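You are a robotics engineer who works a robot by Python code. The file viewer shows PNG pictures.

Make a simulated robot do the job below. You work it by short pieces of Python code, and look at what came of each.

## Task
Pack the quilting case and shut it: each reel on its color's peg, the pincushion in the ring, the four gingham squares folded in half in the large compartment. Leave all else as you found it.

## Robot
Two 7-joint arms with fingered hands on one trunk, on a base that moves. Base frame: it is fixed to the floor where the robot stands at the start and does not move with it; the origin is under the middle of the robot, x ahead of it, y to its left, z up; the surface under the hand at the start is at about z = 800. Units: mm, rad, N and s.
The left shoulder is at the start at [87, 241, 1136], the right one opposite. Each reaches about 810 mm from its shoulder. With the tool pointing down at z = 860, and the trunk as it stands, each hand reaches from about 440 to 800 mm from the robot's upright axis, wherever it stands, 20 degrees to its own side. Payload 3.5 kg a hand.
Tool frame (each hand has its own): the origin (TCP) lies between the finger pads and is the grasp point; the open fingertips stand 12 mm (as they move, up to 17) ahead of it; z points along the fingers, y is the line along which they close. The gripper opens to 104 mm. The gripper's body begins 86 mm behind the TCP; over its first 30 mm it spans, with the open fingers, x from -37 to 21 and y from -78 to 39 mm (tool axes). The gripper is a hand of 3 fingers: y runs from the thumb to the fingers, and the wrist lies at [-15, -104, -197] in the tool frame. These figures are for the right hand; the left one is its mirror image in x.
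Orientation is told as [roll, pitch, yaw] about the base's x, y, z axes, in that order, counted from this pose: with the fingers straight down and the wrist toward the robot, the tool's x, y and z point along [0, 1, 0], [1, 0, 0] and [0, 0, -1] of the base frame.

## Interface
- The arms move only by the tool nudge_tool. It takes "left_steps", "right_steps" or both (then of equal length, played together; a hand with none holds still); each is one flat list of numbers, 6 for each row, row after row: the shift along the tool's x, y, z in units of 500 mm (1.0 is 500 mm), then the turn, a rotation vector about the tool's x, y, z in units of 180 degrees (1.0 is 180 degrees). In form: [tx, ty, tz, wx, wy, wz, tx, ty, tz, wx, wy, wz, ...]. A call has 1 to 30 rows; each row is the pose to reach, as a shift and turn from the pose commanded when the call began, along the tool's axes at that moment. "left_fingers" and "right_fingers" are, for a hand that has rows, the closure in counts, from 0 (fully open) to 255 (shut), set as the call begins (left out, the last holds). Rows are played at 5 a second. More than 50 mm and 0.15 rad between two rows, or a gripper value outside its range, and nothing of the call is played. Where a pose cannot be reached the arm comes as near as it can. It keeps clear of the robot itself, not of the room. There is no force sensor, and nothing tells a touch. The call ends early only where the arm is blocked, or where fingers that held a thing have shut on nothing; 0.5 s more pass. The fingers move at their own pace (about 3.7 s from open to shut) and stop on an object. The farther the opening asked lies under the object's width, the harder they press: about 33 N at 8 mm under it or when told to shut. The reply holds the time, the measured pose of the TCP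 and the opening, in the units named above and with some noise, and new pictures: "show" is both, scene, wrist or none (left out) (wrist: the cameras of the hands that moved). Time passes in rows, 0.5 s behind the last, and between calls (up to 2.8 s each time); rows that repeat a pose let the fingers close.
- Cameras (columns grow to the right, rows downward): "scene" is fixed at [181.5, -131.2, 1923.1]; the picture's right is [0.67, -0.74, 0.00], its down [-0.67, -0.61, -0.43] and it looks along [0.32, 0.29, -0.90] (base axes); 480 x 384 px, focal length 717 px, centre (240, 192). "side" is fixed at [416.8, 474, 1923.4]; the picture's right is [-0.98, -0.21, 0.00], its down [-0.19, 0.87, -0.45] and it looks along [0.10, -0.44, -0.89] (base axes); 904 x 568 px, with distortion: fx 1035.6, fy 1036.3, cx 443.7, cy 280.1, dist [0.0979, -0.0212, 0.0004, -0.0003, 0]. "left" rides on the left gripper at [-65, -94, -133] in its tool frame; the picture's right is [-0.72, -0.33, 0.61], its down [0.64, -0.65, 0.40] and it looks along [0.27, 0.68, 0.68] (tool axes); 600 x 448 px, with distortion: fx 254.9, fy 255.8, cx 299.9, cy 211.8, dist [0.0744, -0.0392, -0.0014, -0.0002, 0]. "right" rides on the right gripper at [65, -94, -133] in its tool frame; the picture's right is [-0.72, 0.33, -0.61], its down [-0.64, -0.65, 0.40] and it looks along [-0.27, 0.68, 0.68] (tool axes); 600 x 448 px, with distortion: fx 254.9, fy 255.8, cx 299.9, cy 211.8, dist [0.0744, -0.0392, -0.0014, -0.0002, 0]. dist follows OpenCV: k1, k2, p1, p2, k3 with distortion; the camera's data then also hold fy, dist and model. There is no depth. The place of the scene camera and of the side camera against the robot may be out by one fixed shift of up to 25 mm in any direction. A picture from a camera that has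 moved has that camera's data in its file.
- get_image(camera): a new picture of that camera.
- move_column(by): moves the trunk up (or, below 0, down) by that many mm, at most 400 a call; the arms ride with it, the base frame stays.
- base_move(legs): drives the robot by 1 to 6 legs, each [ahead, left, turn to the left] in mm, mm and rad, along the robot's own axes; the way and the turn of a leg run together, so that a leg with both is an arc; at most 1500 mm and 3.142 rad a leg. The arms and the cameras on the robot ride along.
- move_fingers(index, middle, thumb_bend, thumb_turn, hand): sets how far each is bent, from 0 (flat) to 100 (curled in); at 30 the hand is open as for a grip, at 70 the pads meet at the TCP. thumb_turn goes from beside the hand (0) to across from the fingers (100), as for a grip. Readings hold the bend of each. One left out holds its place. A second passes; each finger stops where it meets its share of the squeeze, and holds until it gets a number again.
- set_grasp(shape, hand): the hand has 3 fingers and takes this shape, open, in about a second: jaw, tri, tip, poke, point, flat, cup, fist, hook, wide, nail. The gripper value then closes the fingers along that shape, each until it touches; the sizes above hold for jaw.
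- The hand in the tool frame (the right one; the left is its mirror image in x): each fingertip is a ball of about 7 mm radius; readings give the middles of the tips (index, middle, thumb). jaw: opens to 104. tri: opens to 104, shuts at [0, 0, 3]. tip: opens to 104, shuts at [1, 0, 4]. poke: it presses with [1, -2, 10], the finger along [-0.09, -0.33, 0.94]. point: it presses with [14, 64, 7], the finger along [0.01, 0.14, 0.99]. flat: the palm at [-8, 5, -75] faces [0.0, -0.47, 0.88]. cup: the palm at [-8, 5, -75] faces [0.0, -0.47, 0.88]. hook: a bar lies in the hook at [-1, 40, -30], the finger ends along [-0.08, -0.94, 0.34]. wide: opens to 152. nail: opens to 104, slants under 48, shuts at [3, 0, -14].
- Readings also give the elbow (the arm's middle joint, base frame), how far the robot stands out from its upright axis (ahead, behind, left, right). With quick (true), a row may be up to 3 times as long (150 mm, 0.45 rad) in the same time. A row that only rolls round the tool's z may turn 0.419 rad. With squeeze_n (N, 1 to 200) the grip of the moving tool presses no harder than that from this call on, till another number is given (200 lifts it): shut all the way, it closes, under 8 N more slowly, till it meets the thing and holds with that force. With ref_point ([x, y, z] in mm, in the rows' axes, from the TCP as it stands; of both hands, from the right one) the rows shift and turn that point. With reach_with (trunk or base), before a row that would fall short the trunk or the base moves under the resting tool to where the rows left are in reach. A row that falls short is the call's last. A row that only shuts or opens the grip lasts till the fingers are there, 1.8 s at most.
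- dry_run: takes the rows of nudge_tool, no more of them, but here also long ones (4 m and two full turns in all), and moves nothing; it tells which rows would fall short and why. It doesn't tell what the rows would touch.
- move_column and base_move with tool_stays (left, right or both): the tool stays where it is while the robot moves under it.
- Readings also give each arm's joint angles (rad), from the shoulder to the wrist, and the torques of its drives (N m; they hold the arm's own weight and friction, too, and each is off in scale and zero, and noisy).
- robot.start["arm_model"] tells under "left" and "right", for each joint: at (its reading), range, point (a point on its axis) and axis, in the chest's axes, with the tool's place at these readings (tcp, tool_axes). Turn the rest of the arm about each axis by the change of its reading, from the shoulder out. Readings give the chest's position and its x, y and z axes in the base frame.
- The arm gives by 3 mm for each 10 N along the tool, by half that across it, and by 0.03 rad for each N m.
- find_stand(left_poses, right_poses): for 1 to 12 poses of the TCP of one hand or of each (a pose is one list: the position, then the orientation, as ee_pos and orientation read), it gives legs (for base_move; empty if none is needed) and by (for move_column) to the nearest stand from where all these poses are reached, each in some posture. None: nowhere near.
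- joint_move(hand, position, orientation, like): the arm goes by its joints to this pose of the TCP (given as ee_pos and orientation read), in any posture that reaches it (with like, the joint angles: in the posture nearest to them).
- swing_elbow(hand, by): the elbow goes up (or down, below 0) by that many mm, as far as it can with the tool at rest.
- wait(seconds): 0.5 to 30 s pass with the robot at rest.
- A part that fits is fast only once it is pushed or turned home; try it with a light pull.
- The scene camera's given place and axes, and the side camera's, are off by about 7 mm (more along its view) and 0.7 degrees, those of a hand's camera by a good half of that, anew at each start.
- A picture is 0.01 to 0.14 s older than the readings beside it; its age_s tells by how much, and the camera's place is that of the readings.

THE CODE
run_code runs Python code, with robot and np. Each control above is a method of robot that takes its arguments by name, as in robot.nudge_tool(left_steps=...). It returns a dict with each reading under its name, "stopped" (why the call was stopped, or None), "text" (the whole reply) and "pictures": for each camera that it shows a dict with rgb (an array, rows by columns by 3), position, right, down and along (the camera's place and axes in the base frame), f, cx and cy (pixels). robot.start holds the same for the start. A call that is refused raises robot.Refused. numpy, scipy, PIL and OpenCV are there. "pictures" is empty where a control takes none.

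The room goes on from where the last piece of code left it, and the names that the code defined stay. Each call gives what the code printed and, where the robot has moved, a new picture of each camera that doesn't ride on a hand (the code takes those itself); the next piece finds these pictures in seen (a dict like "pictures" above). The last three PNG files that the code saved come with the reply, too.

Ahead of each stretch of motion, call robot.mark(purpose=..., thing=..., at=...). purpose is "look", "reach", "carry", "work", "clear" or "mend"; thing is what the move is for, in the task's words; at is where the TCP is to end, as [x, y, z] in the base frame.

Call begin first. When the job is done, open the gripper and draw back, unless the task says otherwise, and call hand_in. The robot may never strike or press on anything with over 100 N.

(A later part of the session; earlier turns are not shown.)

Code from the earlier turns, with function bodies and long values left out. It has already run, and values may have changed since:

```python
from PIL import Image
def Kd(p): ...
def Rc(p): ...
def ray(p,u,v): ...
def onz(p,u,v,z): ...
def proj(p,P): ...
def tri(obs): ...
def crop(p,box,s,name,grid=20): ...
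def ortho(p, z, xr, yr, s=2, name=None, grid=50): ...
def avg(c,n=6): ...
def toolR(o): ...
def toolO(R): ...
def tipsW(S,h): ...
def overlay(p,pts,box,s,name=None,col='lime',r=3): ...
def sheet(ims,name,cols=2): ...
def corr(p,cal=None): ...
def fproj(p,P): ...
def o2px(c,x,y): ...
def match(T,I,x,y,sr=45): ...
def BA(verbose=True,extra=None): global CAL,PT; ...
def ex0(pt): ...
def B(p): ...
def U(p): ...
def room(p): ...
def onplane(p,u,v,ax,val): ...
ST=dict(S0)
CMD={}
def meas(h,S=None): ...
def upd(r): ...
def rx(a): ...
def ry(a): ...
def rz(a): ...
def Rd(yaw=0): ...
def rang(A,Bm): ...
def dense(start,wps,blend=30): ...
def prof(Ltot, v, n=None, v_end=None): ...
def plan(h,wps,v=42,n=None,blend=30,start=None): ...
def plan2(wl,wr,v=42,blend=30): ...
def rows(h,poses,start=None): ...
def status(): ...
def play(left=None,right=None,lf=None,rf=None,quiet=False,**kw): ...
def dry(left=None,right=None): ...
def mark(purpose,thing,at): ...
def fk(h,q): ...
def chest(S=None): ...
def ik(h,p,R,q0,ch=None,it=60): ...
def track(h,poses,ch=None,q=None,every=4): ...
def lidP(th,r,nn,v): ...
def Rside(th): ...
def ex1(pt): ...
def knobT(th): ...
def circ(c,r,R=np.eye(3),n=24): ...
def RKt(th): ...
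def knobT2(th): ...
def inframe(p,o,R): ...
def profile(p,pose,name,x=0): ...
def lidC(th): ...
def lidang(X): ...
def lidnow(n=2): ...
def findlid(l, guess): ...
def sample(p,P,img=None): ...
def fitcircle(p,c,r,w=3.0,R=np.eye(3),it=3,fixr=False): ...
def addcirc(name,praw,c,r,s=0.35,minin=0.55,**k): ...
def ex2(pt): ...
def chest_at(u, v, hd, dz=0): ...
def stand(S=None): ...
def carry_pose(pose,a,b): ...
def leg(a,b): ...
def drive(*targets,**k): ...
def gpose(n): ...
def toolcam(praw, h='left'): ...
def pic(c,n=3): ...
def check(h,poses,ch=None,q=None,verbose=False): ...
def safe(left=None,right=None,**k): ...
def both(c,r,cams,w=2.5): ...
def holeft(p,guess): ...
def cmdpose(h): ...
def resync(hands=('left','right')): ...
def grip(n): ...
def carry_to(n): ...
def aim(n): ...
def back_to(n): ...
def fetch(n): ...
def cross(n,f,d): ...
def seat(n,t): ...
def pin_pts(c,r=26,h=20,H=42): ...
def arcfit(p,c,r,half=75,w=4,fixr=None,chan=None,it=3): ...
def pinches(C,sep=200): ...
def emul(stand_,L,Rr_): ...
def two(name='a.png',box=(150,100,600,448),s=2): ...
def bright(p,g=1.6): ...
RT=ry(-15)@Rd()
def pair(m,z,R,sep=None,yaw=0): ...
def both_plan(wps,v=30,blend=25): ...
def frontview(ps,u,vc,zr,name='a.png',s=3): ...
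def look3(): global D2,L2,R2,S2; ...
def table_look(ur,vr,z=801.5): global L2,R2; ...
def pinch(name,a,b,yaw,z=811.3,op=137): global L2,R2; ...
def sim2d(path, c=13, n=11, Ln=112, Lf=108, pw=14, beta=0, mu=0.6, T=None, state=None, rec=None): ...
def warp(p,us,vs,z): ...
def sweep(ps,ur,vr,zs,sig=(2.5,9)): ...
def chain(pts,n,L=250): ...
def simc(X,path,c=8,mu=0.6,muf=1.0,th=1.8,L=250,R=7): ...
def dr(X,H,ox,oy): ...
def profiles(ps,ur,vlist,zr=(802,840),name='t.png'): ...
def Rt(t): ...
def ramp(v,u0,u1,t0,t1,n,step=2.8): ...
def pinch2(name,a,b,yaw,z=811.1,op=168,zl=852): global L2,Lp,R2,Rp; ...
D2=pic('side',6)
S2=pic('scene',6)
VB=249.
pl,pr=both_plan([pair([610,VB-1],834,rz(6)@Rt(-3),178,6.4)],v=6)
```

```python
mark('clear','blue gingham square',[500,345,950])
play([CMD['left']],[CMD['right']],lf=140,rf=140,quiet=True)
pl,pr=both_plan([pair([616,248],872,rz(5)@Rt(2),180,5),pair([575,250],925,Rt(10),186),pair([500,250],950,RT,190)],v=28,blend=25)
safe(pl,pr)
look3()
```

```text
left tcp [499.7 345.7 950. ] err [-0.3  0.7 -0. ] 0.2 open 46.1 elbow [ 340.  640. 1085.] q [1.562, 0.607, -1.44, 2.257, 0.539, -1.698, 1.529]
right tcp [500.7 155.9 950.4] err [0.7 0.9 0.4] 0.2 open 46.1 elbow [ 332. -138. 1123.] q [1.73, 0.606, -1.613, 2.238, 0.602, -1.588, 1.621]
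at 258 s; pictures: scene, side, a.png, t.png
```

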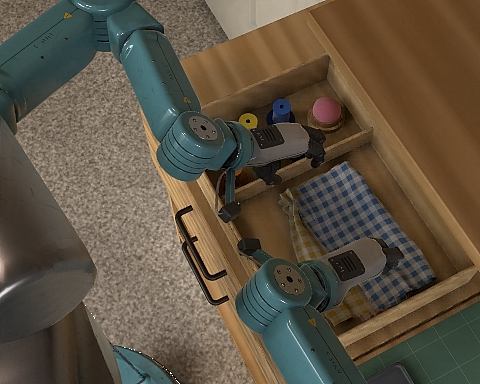

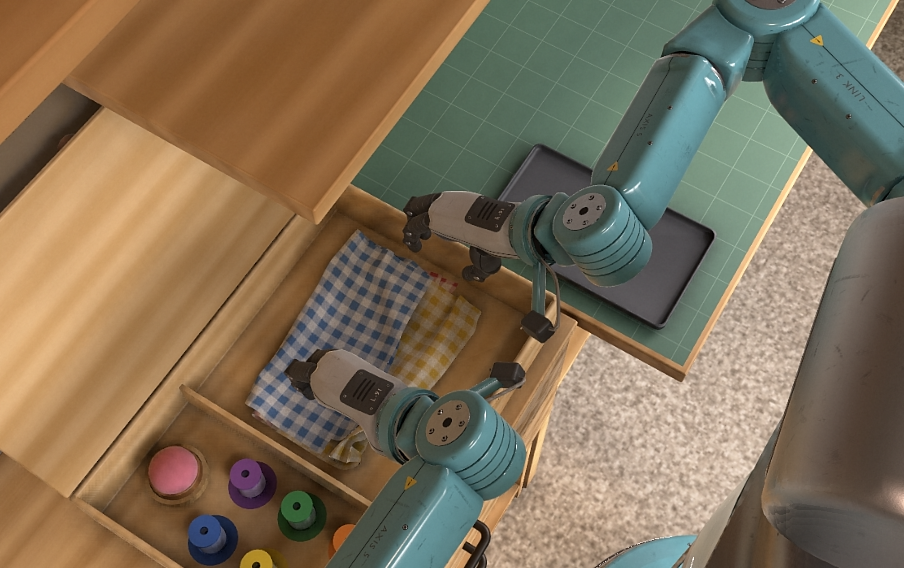

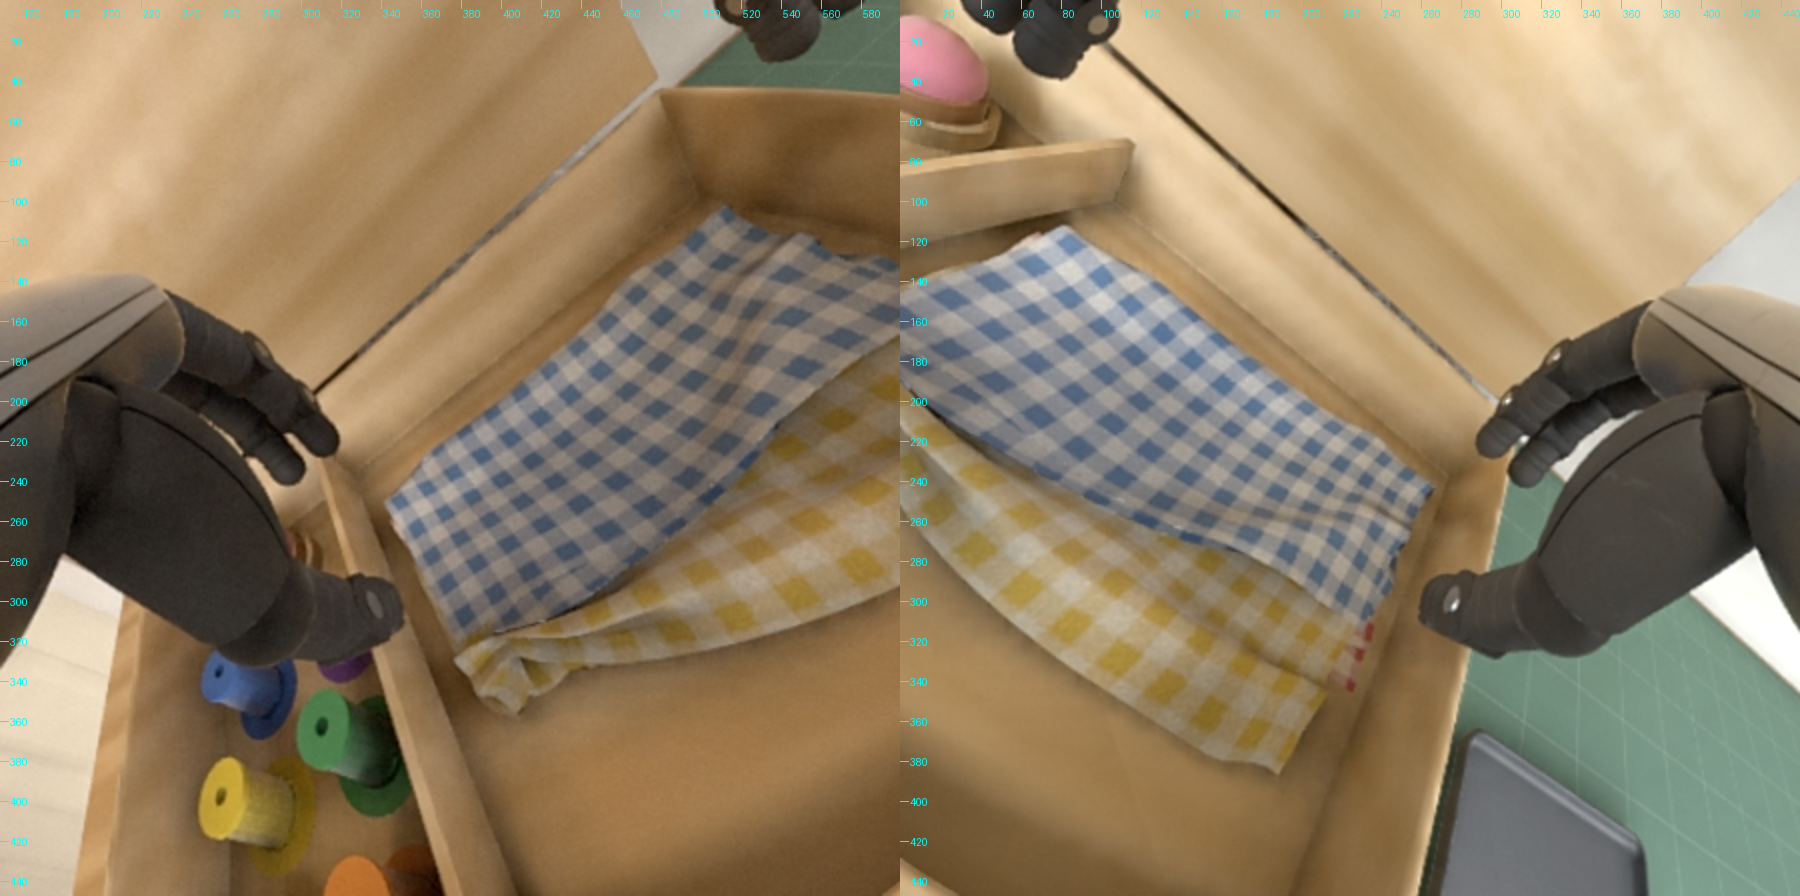

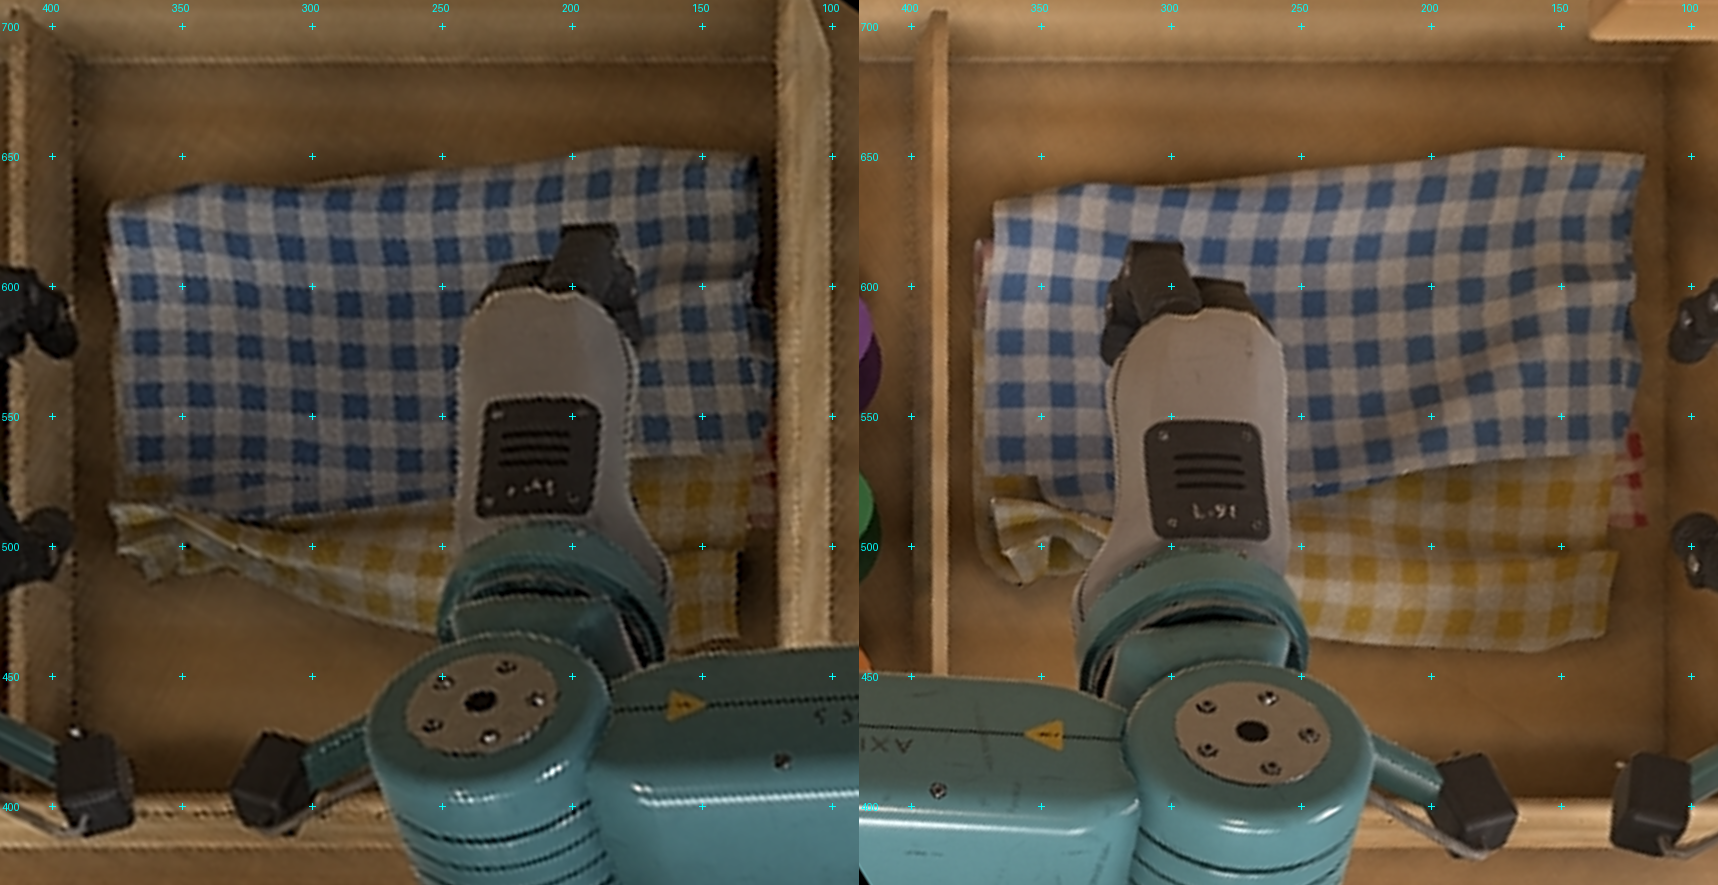

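```python
mark('reach','pink gingham square',[495,-528,950])
drive([-18,-624,0])
table_look((530,830),(-780,-470))
```

```text
legs [[4.666, -878.963, 0.02]] stopped None stand [ -13.6 -618.5    0.1]
left tcp [ 496.1 -522.2  949.9] err [-0.2 -0.3  0.6] 0.0 open 46.1 elbow [ 331. -231. 1085.] q [1.562, 0.607, -1.44, 2.253, 0.541, -1.698, 1.527]
right tcp [ 499.8 -712.2  950.5] err [-0.2  0.4 -0. ] 0.1 open 46.1 elbow [  337. -1010.  1123.] q [1.73, 0.607, -1.611, 2.239, 0.604, -1.588, 1.621]
at 263 s; pictures: scene, side, t.png
```

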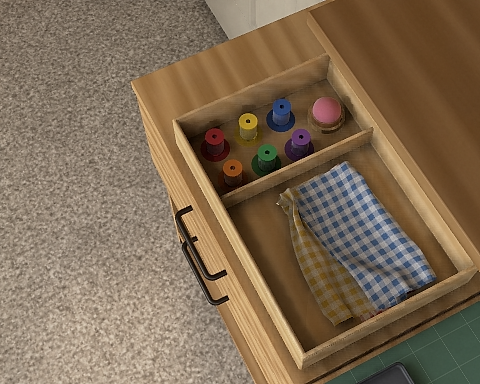

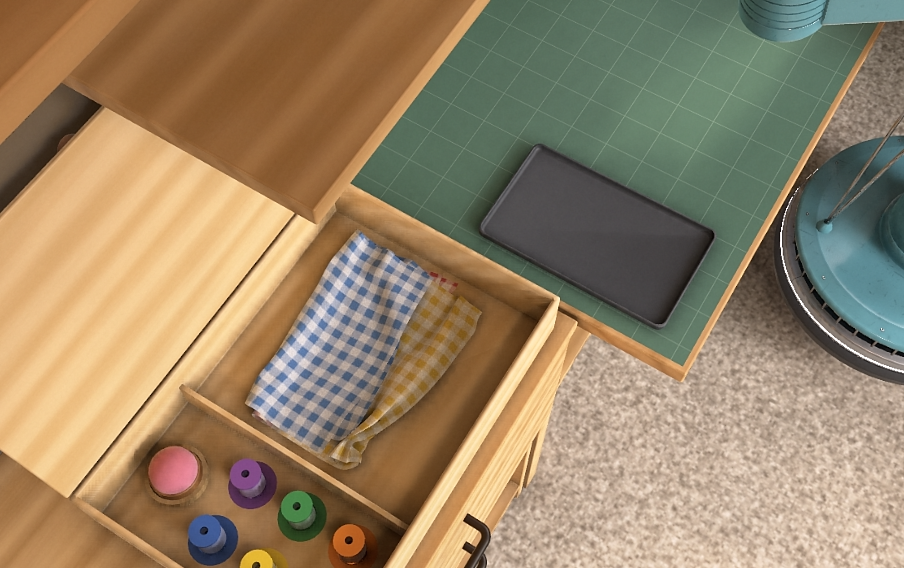

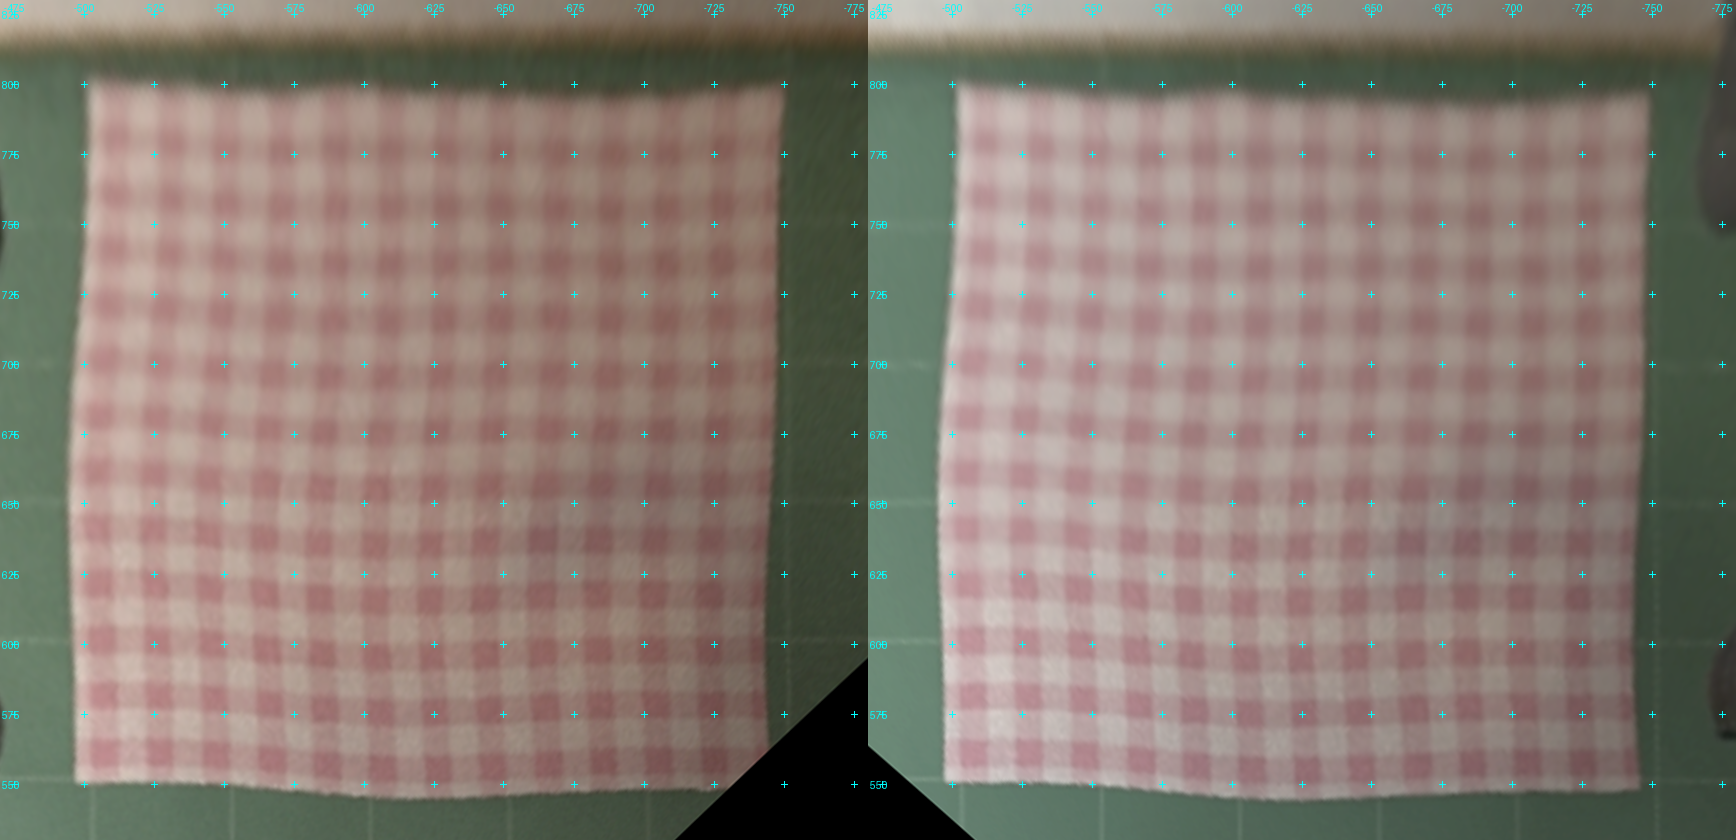

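```python
Rp_=rz(-1)@Rt(-0.1)
a,b=[667,-528],[664,-714]
mark('reach','pink gingham square',[*a,811])
pl,pr=plan2([([*a,850],Rp_),([*a,811.0],Rp_)],[([*b,850],Rp_),([*b,811.0],Rp_)],v=28,blend=22)
safe(pl,pr,lf=92,rf=92)
print(ST['left_fingertips'],ST['right_fingertips'])
mark('work','pink gingham square',[*a,811])
play([CMD['left']],[CMD['right']],lf=190,rf=190,squeeze_n=12)
print(ST['left_fingertips'],ST['right_fingertips'])
L2=pic('left',1);R2=pic('right',1);L2=pic('left',3);R2=pic('right',3)
sheet([overlay(bright(room(L2),1.3),[],(150,0,600,448),2),overlay(bright(room(R2),1.3),[],(0,0,450,448),2)],'a.png')
o=[]
for p in (L2,R2):
    ortho(bright(room(p),1.3),802,(530,820),(-770,-470),3,'t.png',grid=25); o.append(Image.open('t.png').copy())
sheet(o,'t.png')
```

```text
left tcp [ 667.3 -528.7  812.2] err [ 0.3 -0.7  1.2] 0.2 open 65.9 elbow [ 357. -326. 1047.] q [1.459, 0.276, -1.464, 1.114, 0.766, -1.054, 0.99]
right tcp [ 664.2 -714.7  812. ] err [ 0.2 -0.7  1. ] 0.4 open 65.9 elbow [ 363. -918. 1068.] q [1.55, 0.283, -1.642, 1.138, 0.848, -1.012, 1.117]
[[-10.0, 40.6, 4.0], [8.0, 40.3, 4.1], [-0.5, -41.2, 3.0]] [[9.8, 39.6, 3.4], [-8.7, 40.1, 3.0], [-0.1, -40.6, 2.8]]
left tcp [ 667.  -528.2  811. ] err [ 0.  -0.2 -0. ] 0.2 open 20.2 elbow [ 357. -326. 1046.] q [1.457, 0.276, -1.464, 1.112, 0.766, -1.054, 0.99]
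right tcp [ 663.9 -714.5  811. ] err [-0.1 -0.5 -0. ] 0.3 open 20.5 elbow [ 363. -918. 1068.] q [1.55, 0.283, -1.642, 1.136, 0.853, -1.011, 1.115]
[[-8.3, 13.9, 3.1], [9.0, 12.7, 2.1], [0.1, -12.0, 1.1]] [[7.4, 12.7, 3.3], [-9.1, 12.8, 2.2], [1.0, -11.9, 0.9]]
at 268 s; pictures: scene, side, a.png, t.png
```

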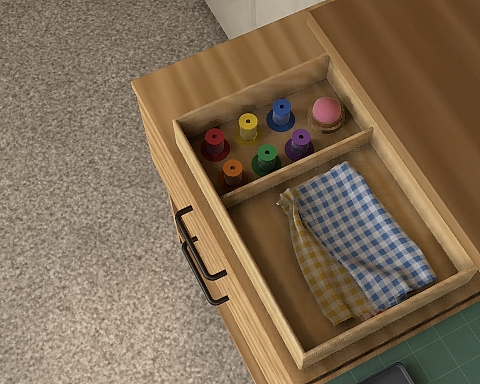

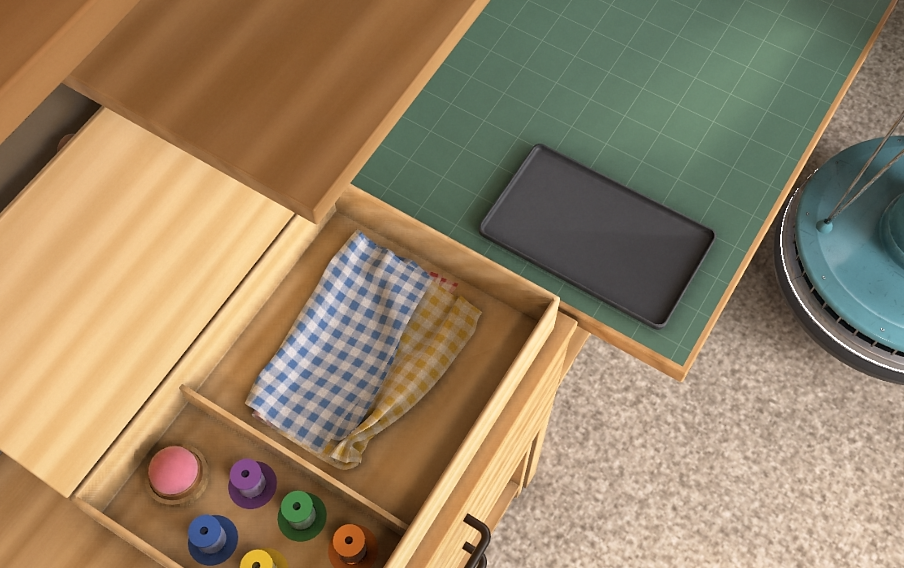

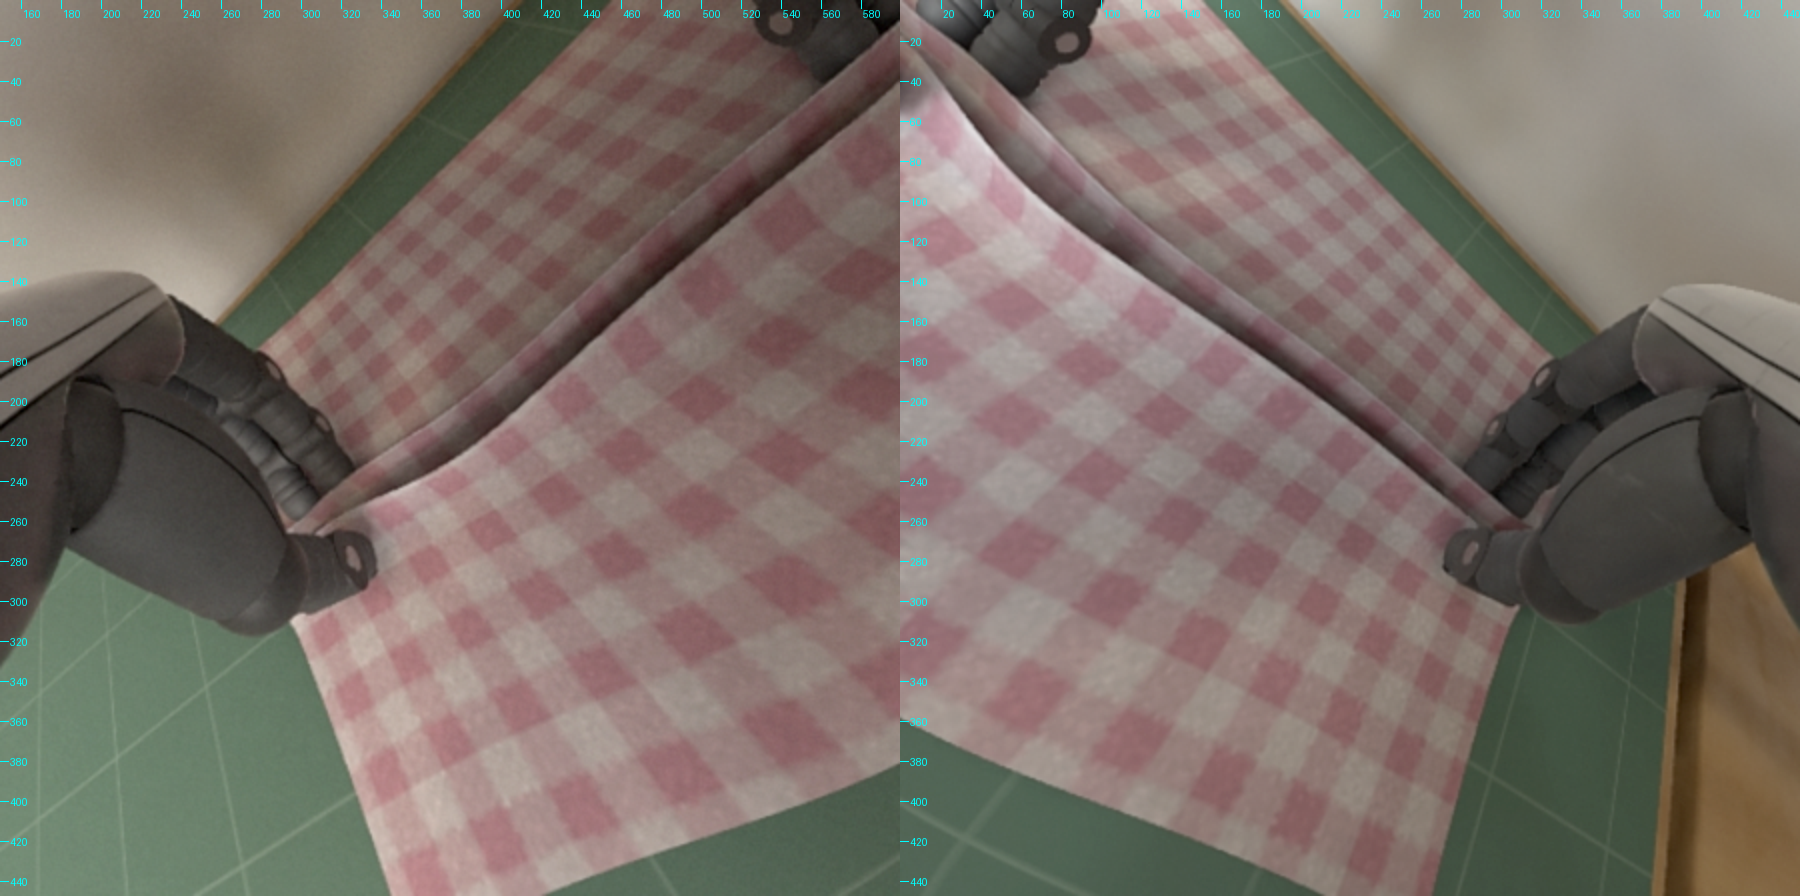

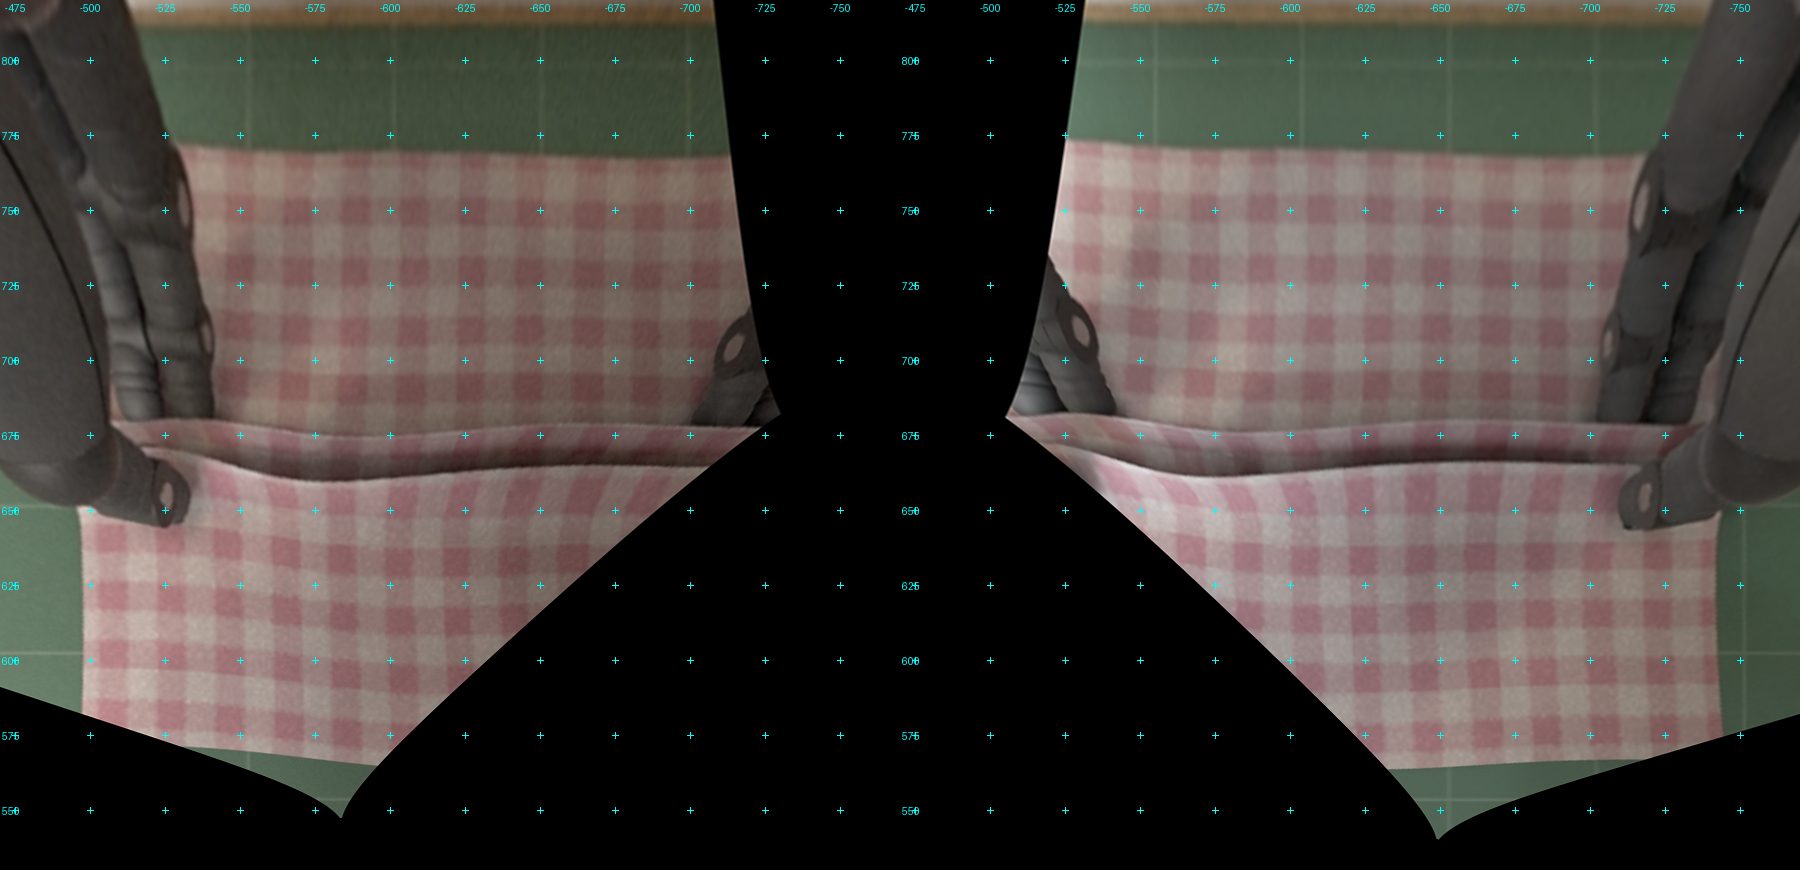

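```python
mark('work','pink gingham square',[*a,810.5])
play([(np.array([*a,810.5]),Rp_)],[(np.array([*b,810.5]),Rp_)],lf=140,rf=140)
print(ST['left_fingertips'],ST['right_fingertips'])
def look_mat():
    global L2,R2
    L2=pic('left',1);R2=pic('right',1);L2=pic('left',3);R2=pic('right',3)
    sheet([overlay(bright(room(L2),1.3),[],(150,0,600,448),2),overlay(bright(room(R2),1.3),[],(0,0,450,448),2)],'a.png')
    o=[]
    for p in (L2,R2):
        ortho(bright(room(p),1.3),802,(530,820),(-770,-470),3,'t.png',grid=25); o.append(Image.open('t.png').copy())
    sheet(o,'t.png')
look_mat()
```

```text
left tcp [ 666.5 -528.4  812. ] err [-0.5 -0.4  1.5] 0.2 open 51.1 elbow [ 357. -326. 1047.] q [1.457, 0.276, -1.464, 1.115, 0.768, -1.056, 0.99]
right tcp [ 663.6 -714.5  812. ] err [-0.4 -0.5  1.5] 0.3 open 50.0 elbow [ 363. -918. 1068.] q [1.55, 0.283, -1.641, 1.138, 0.853, -1.012, 1.114]
[[-7.8, 34.6, 4.3], [9.7, 35.4, 3.7], [0.5, -30.9, 2.8]] [[9.0, 32.3, 4.3], [-9.2, 33.4, 2.2], [0.4, -30.6, 2.9]]
at 271 s; pictures: scene, side, a.png, t.png
```

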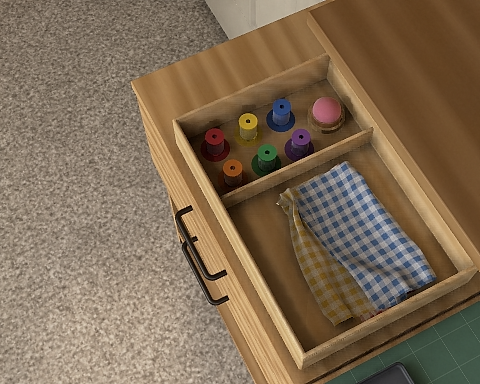

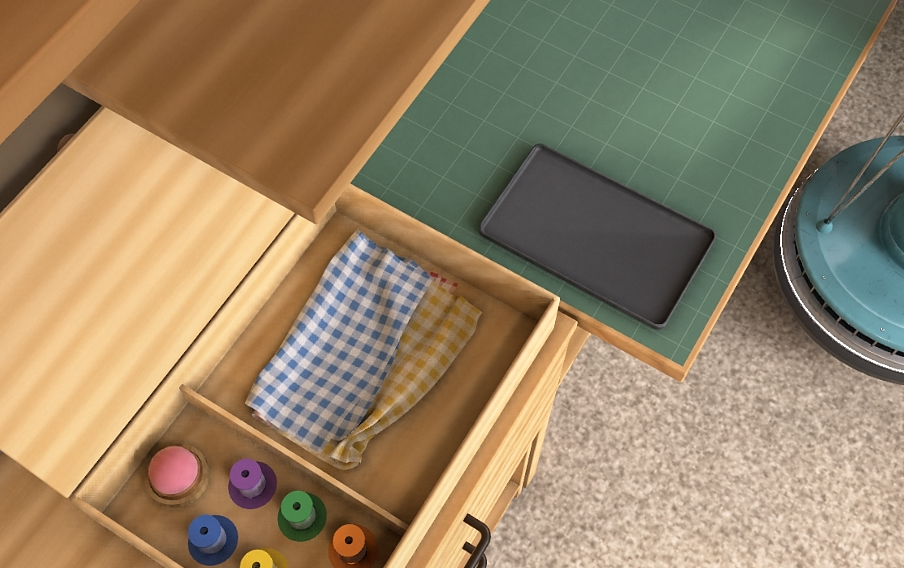

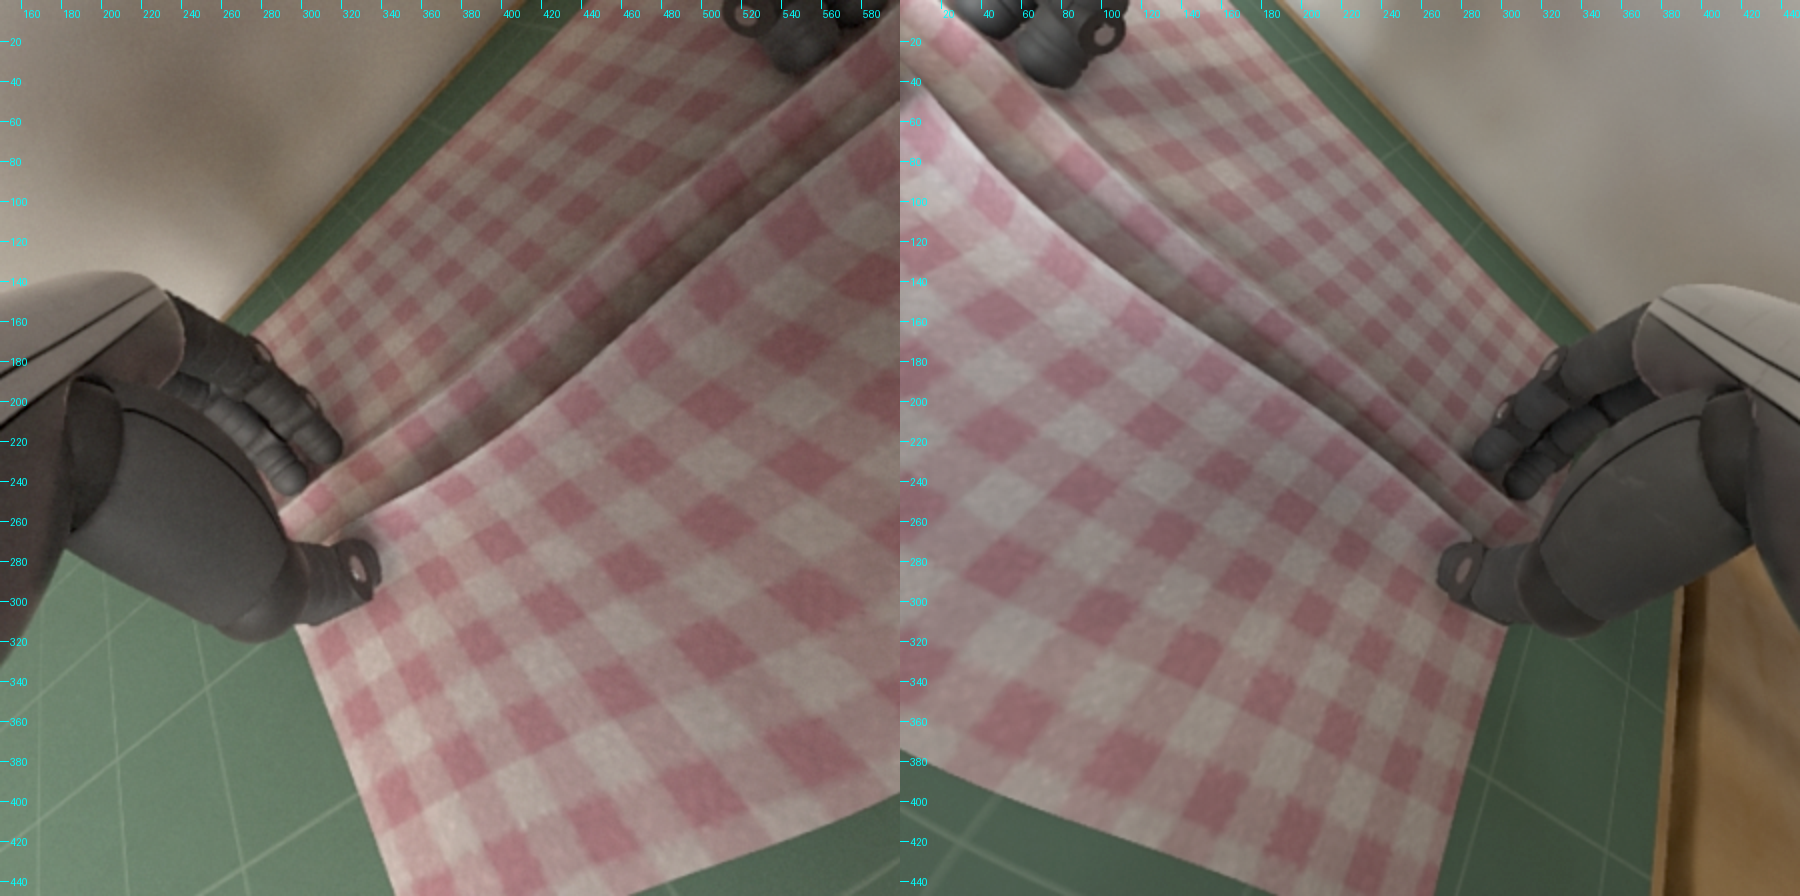

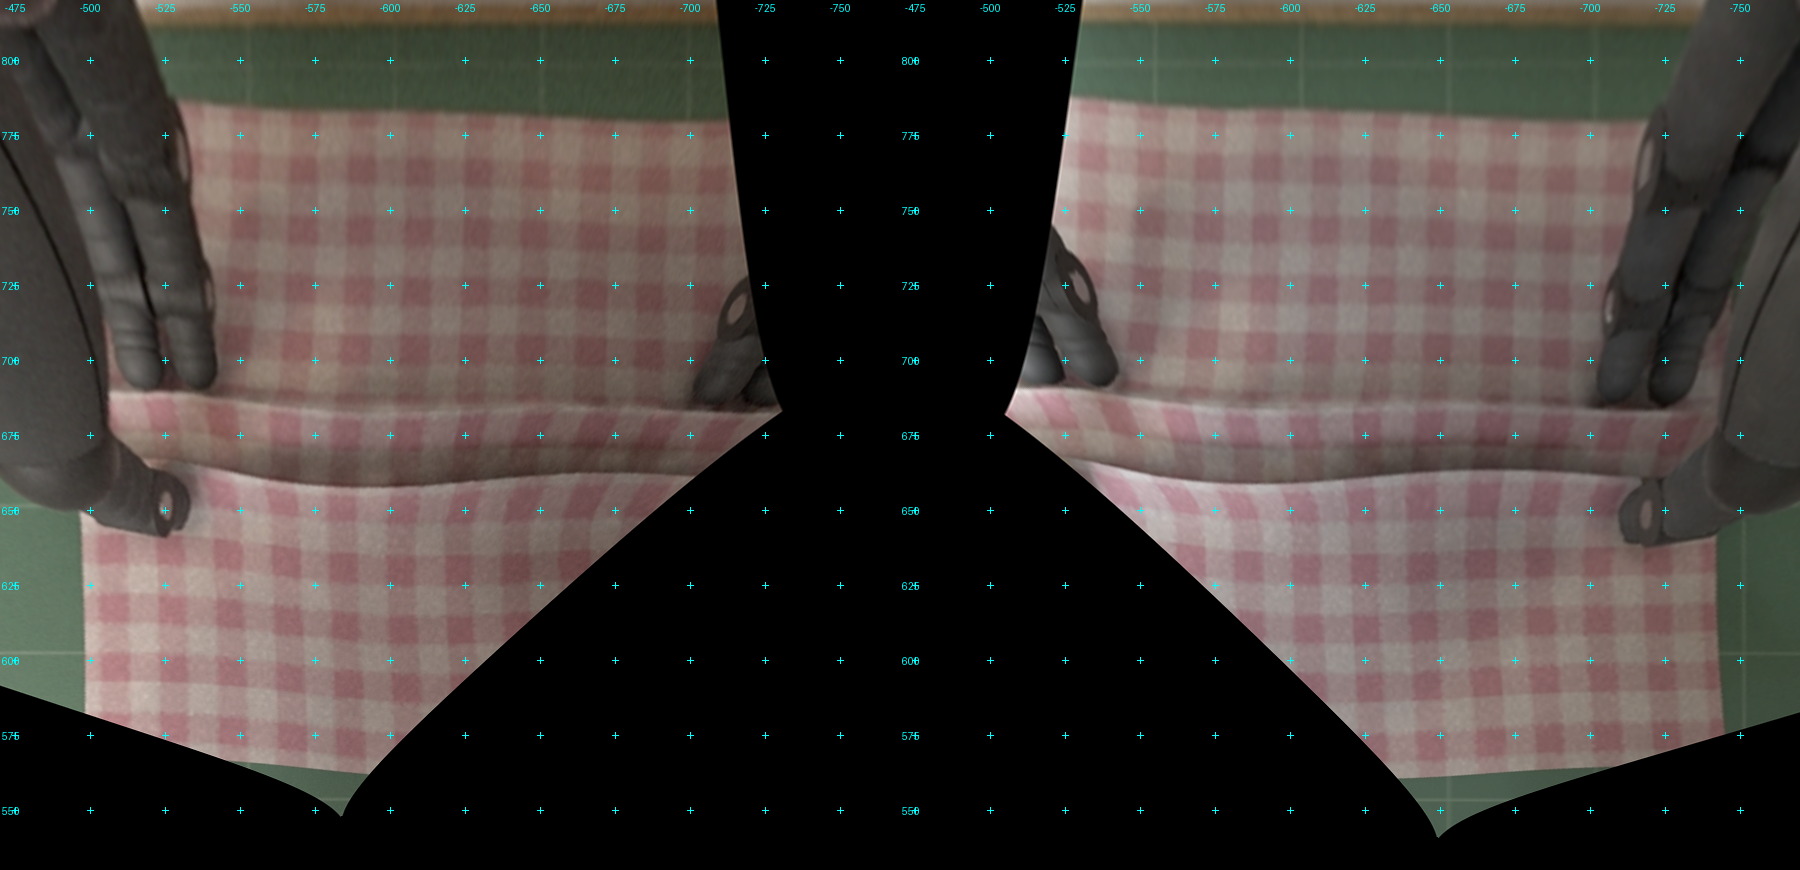

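```python
play([CMD['left']],[CMD['right']],lf=112,rf=108)
print(ST['left_fingertips'],ST['right_fingertips'])
look_mat()
```

```text
left tcp [ 666.4 -528.3  811.9] err [-0.6 -0.3  1.4] 0.2 open 59.4 elbow [ 357. -325. 1046.] q [1.457, 0.278, -1.464, 1.117, 0.764, -1.054, 0.991]
right tcp [ 663.3 -714.4  812. ] err [-0.7 -0.4  1.5] 0.3 open 61.9 elbow [ 363. -918. 1068.] q [1.55, 0.283, -1.642, 1.138, 0.853, -1.014, 1.115]
[[-8.9, 38.5, 3.9], [9.2, 37.5, 4.4], [-0.3, -37.0, 2.6]] [[9.2, 40.3, 4.4], [-8.6, 38.7, 2.8], [0.6, -37.5, 2.4]]
at 272 s; pictures: scene, side, a.png, t.png
```

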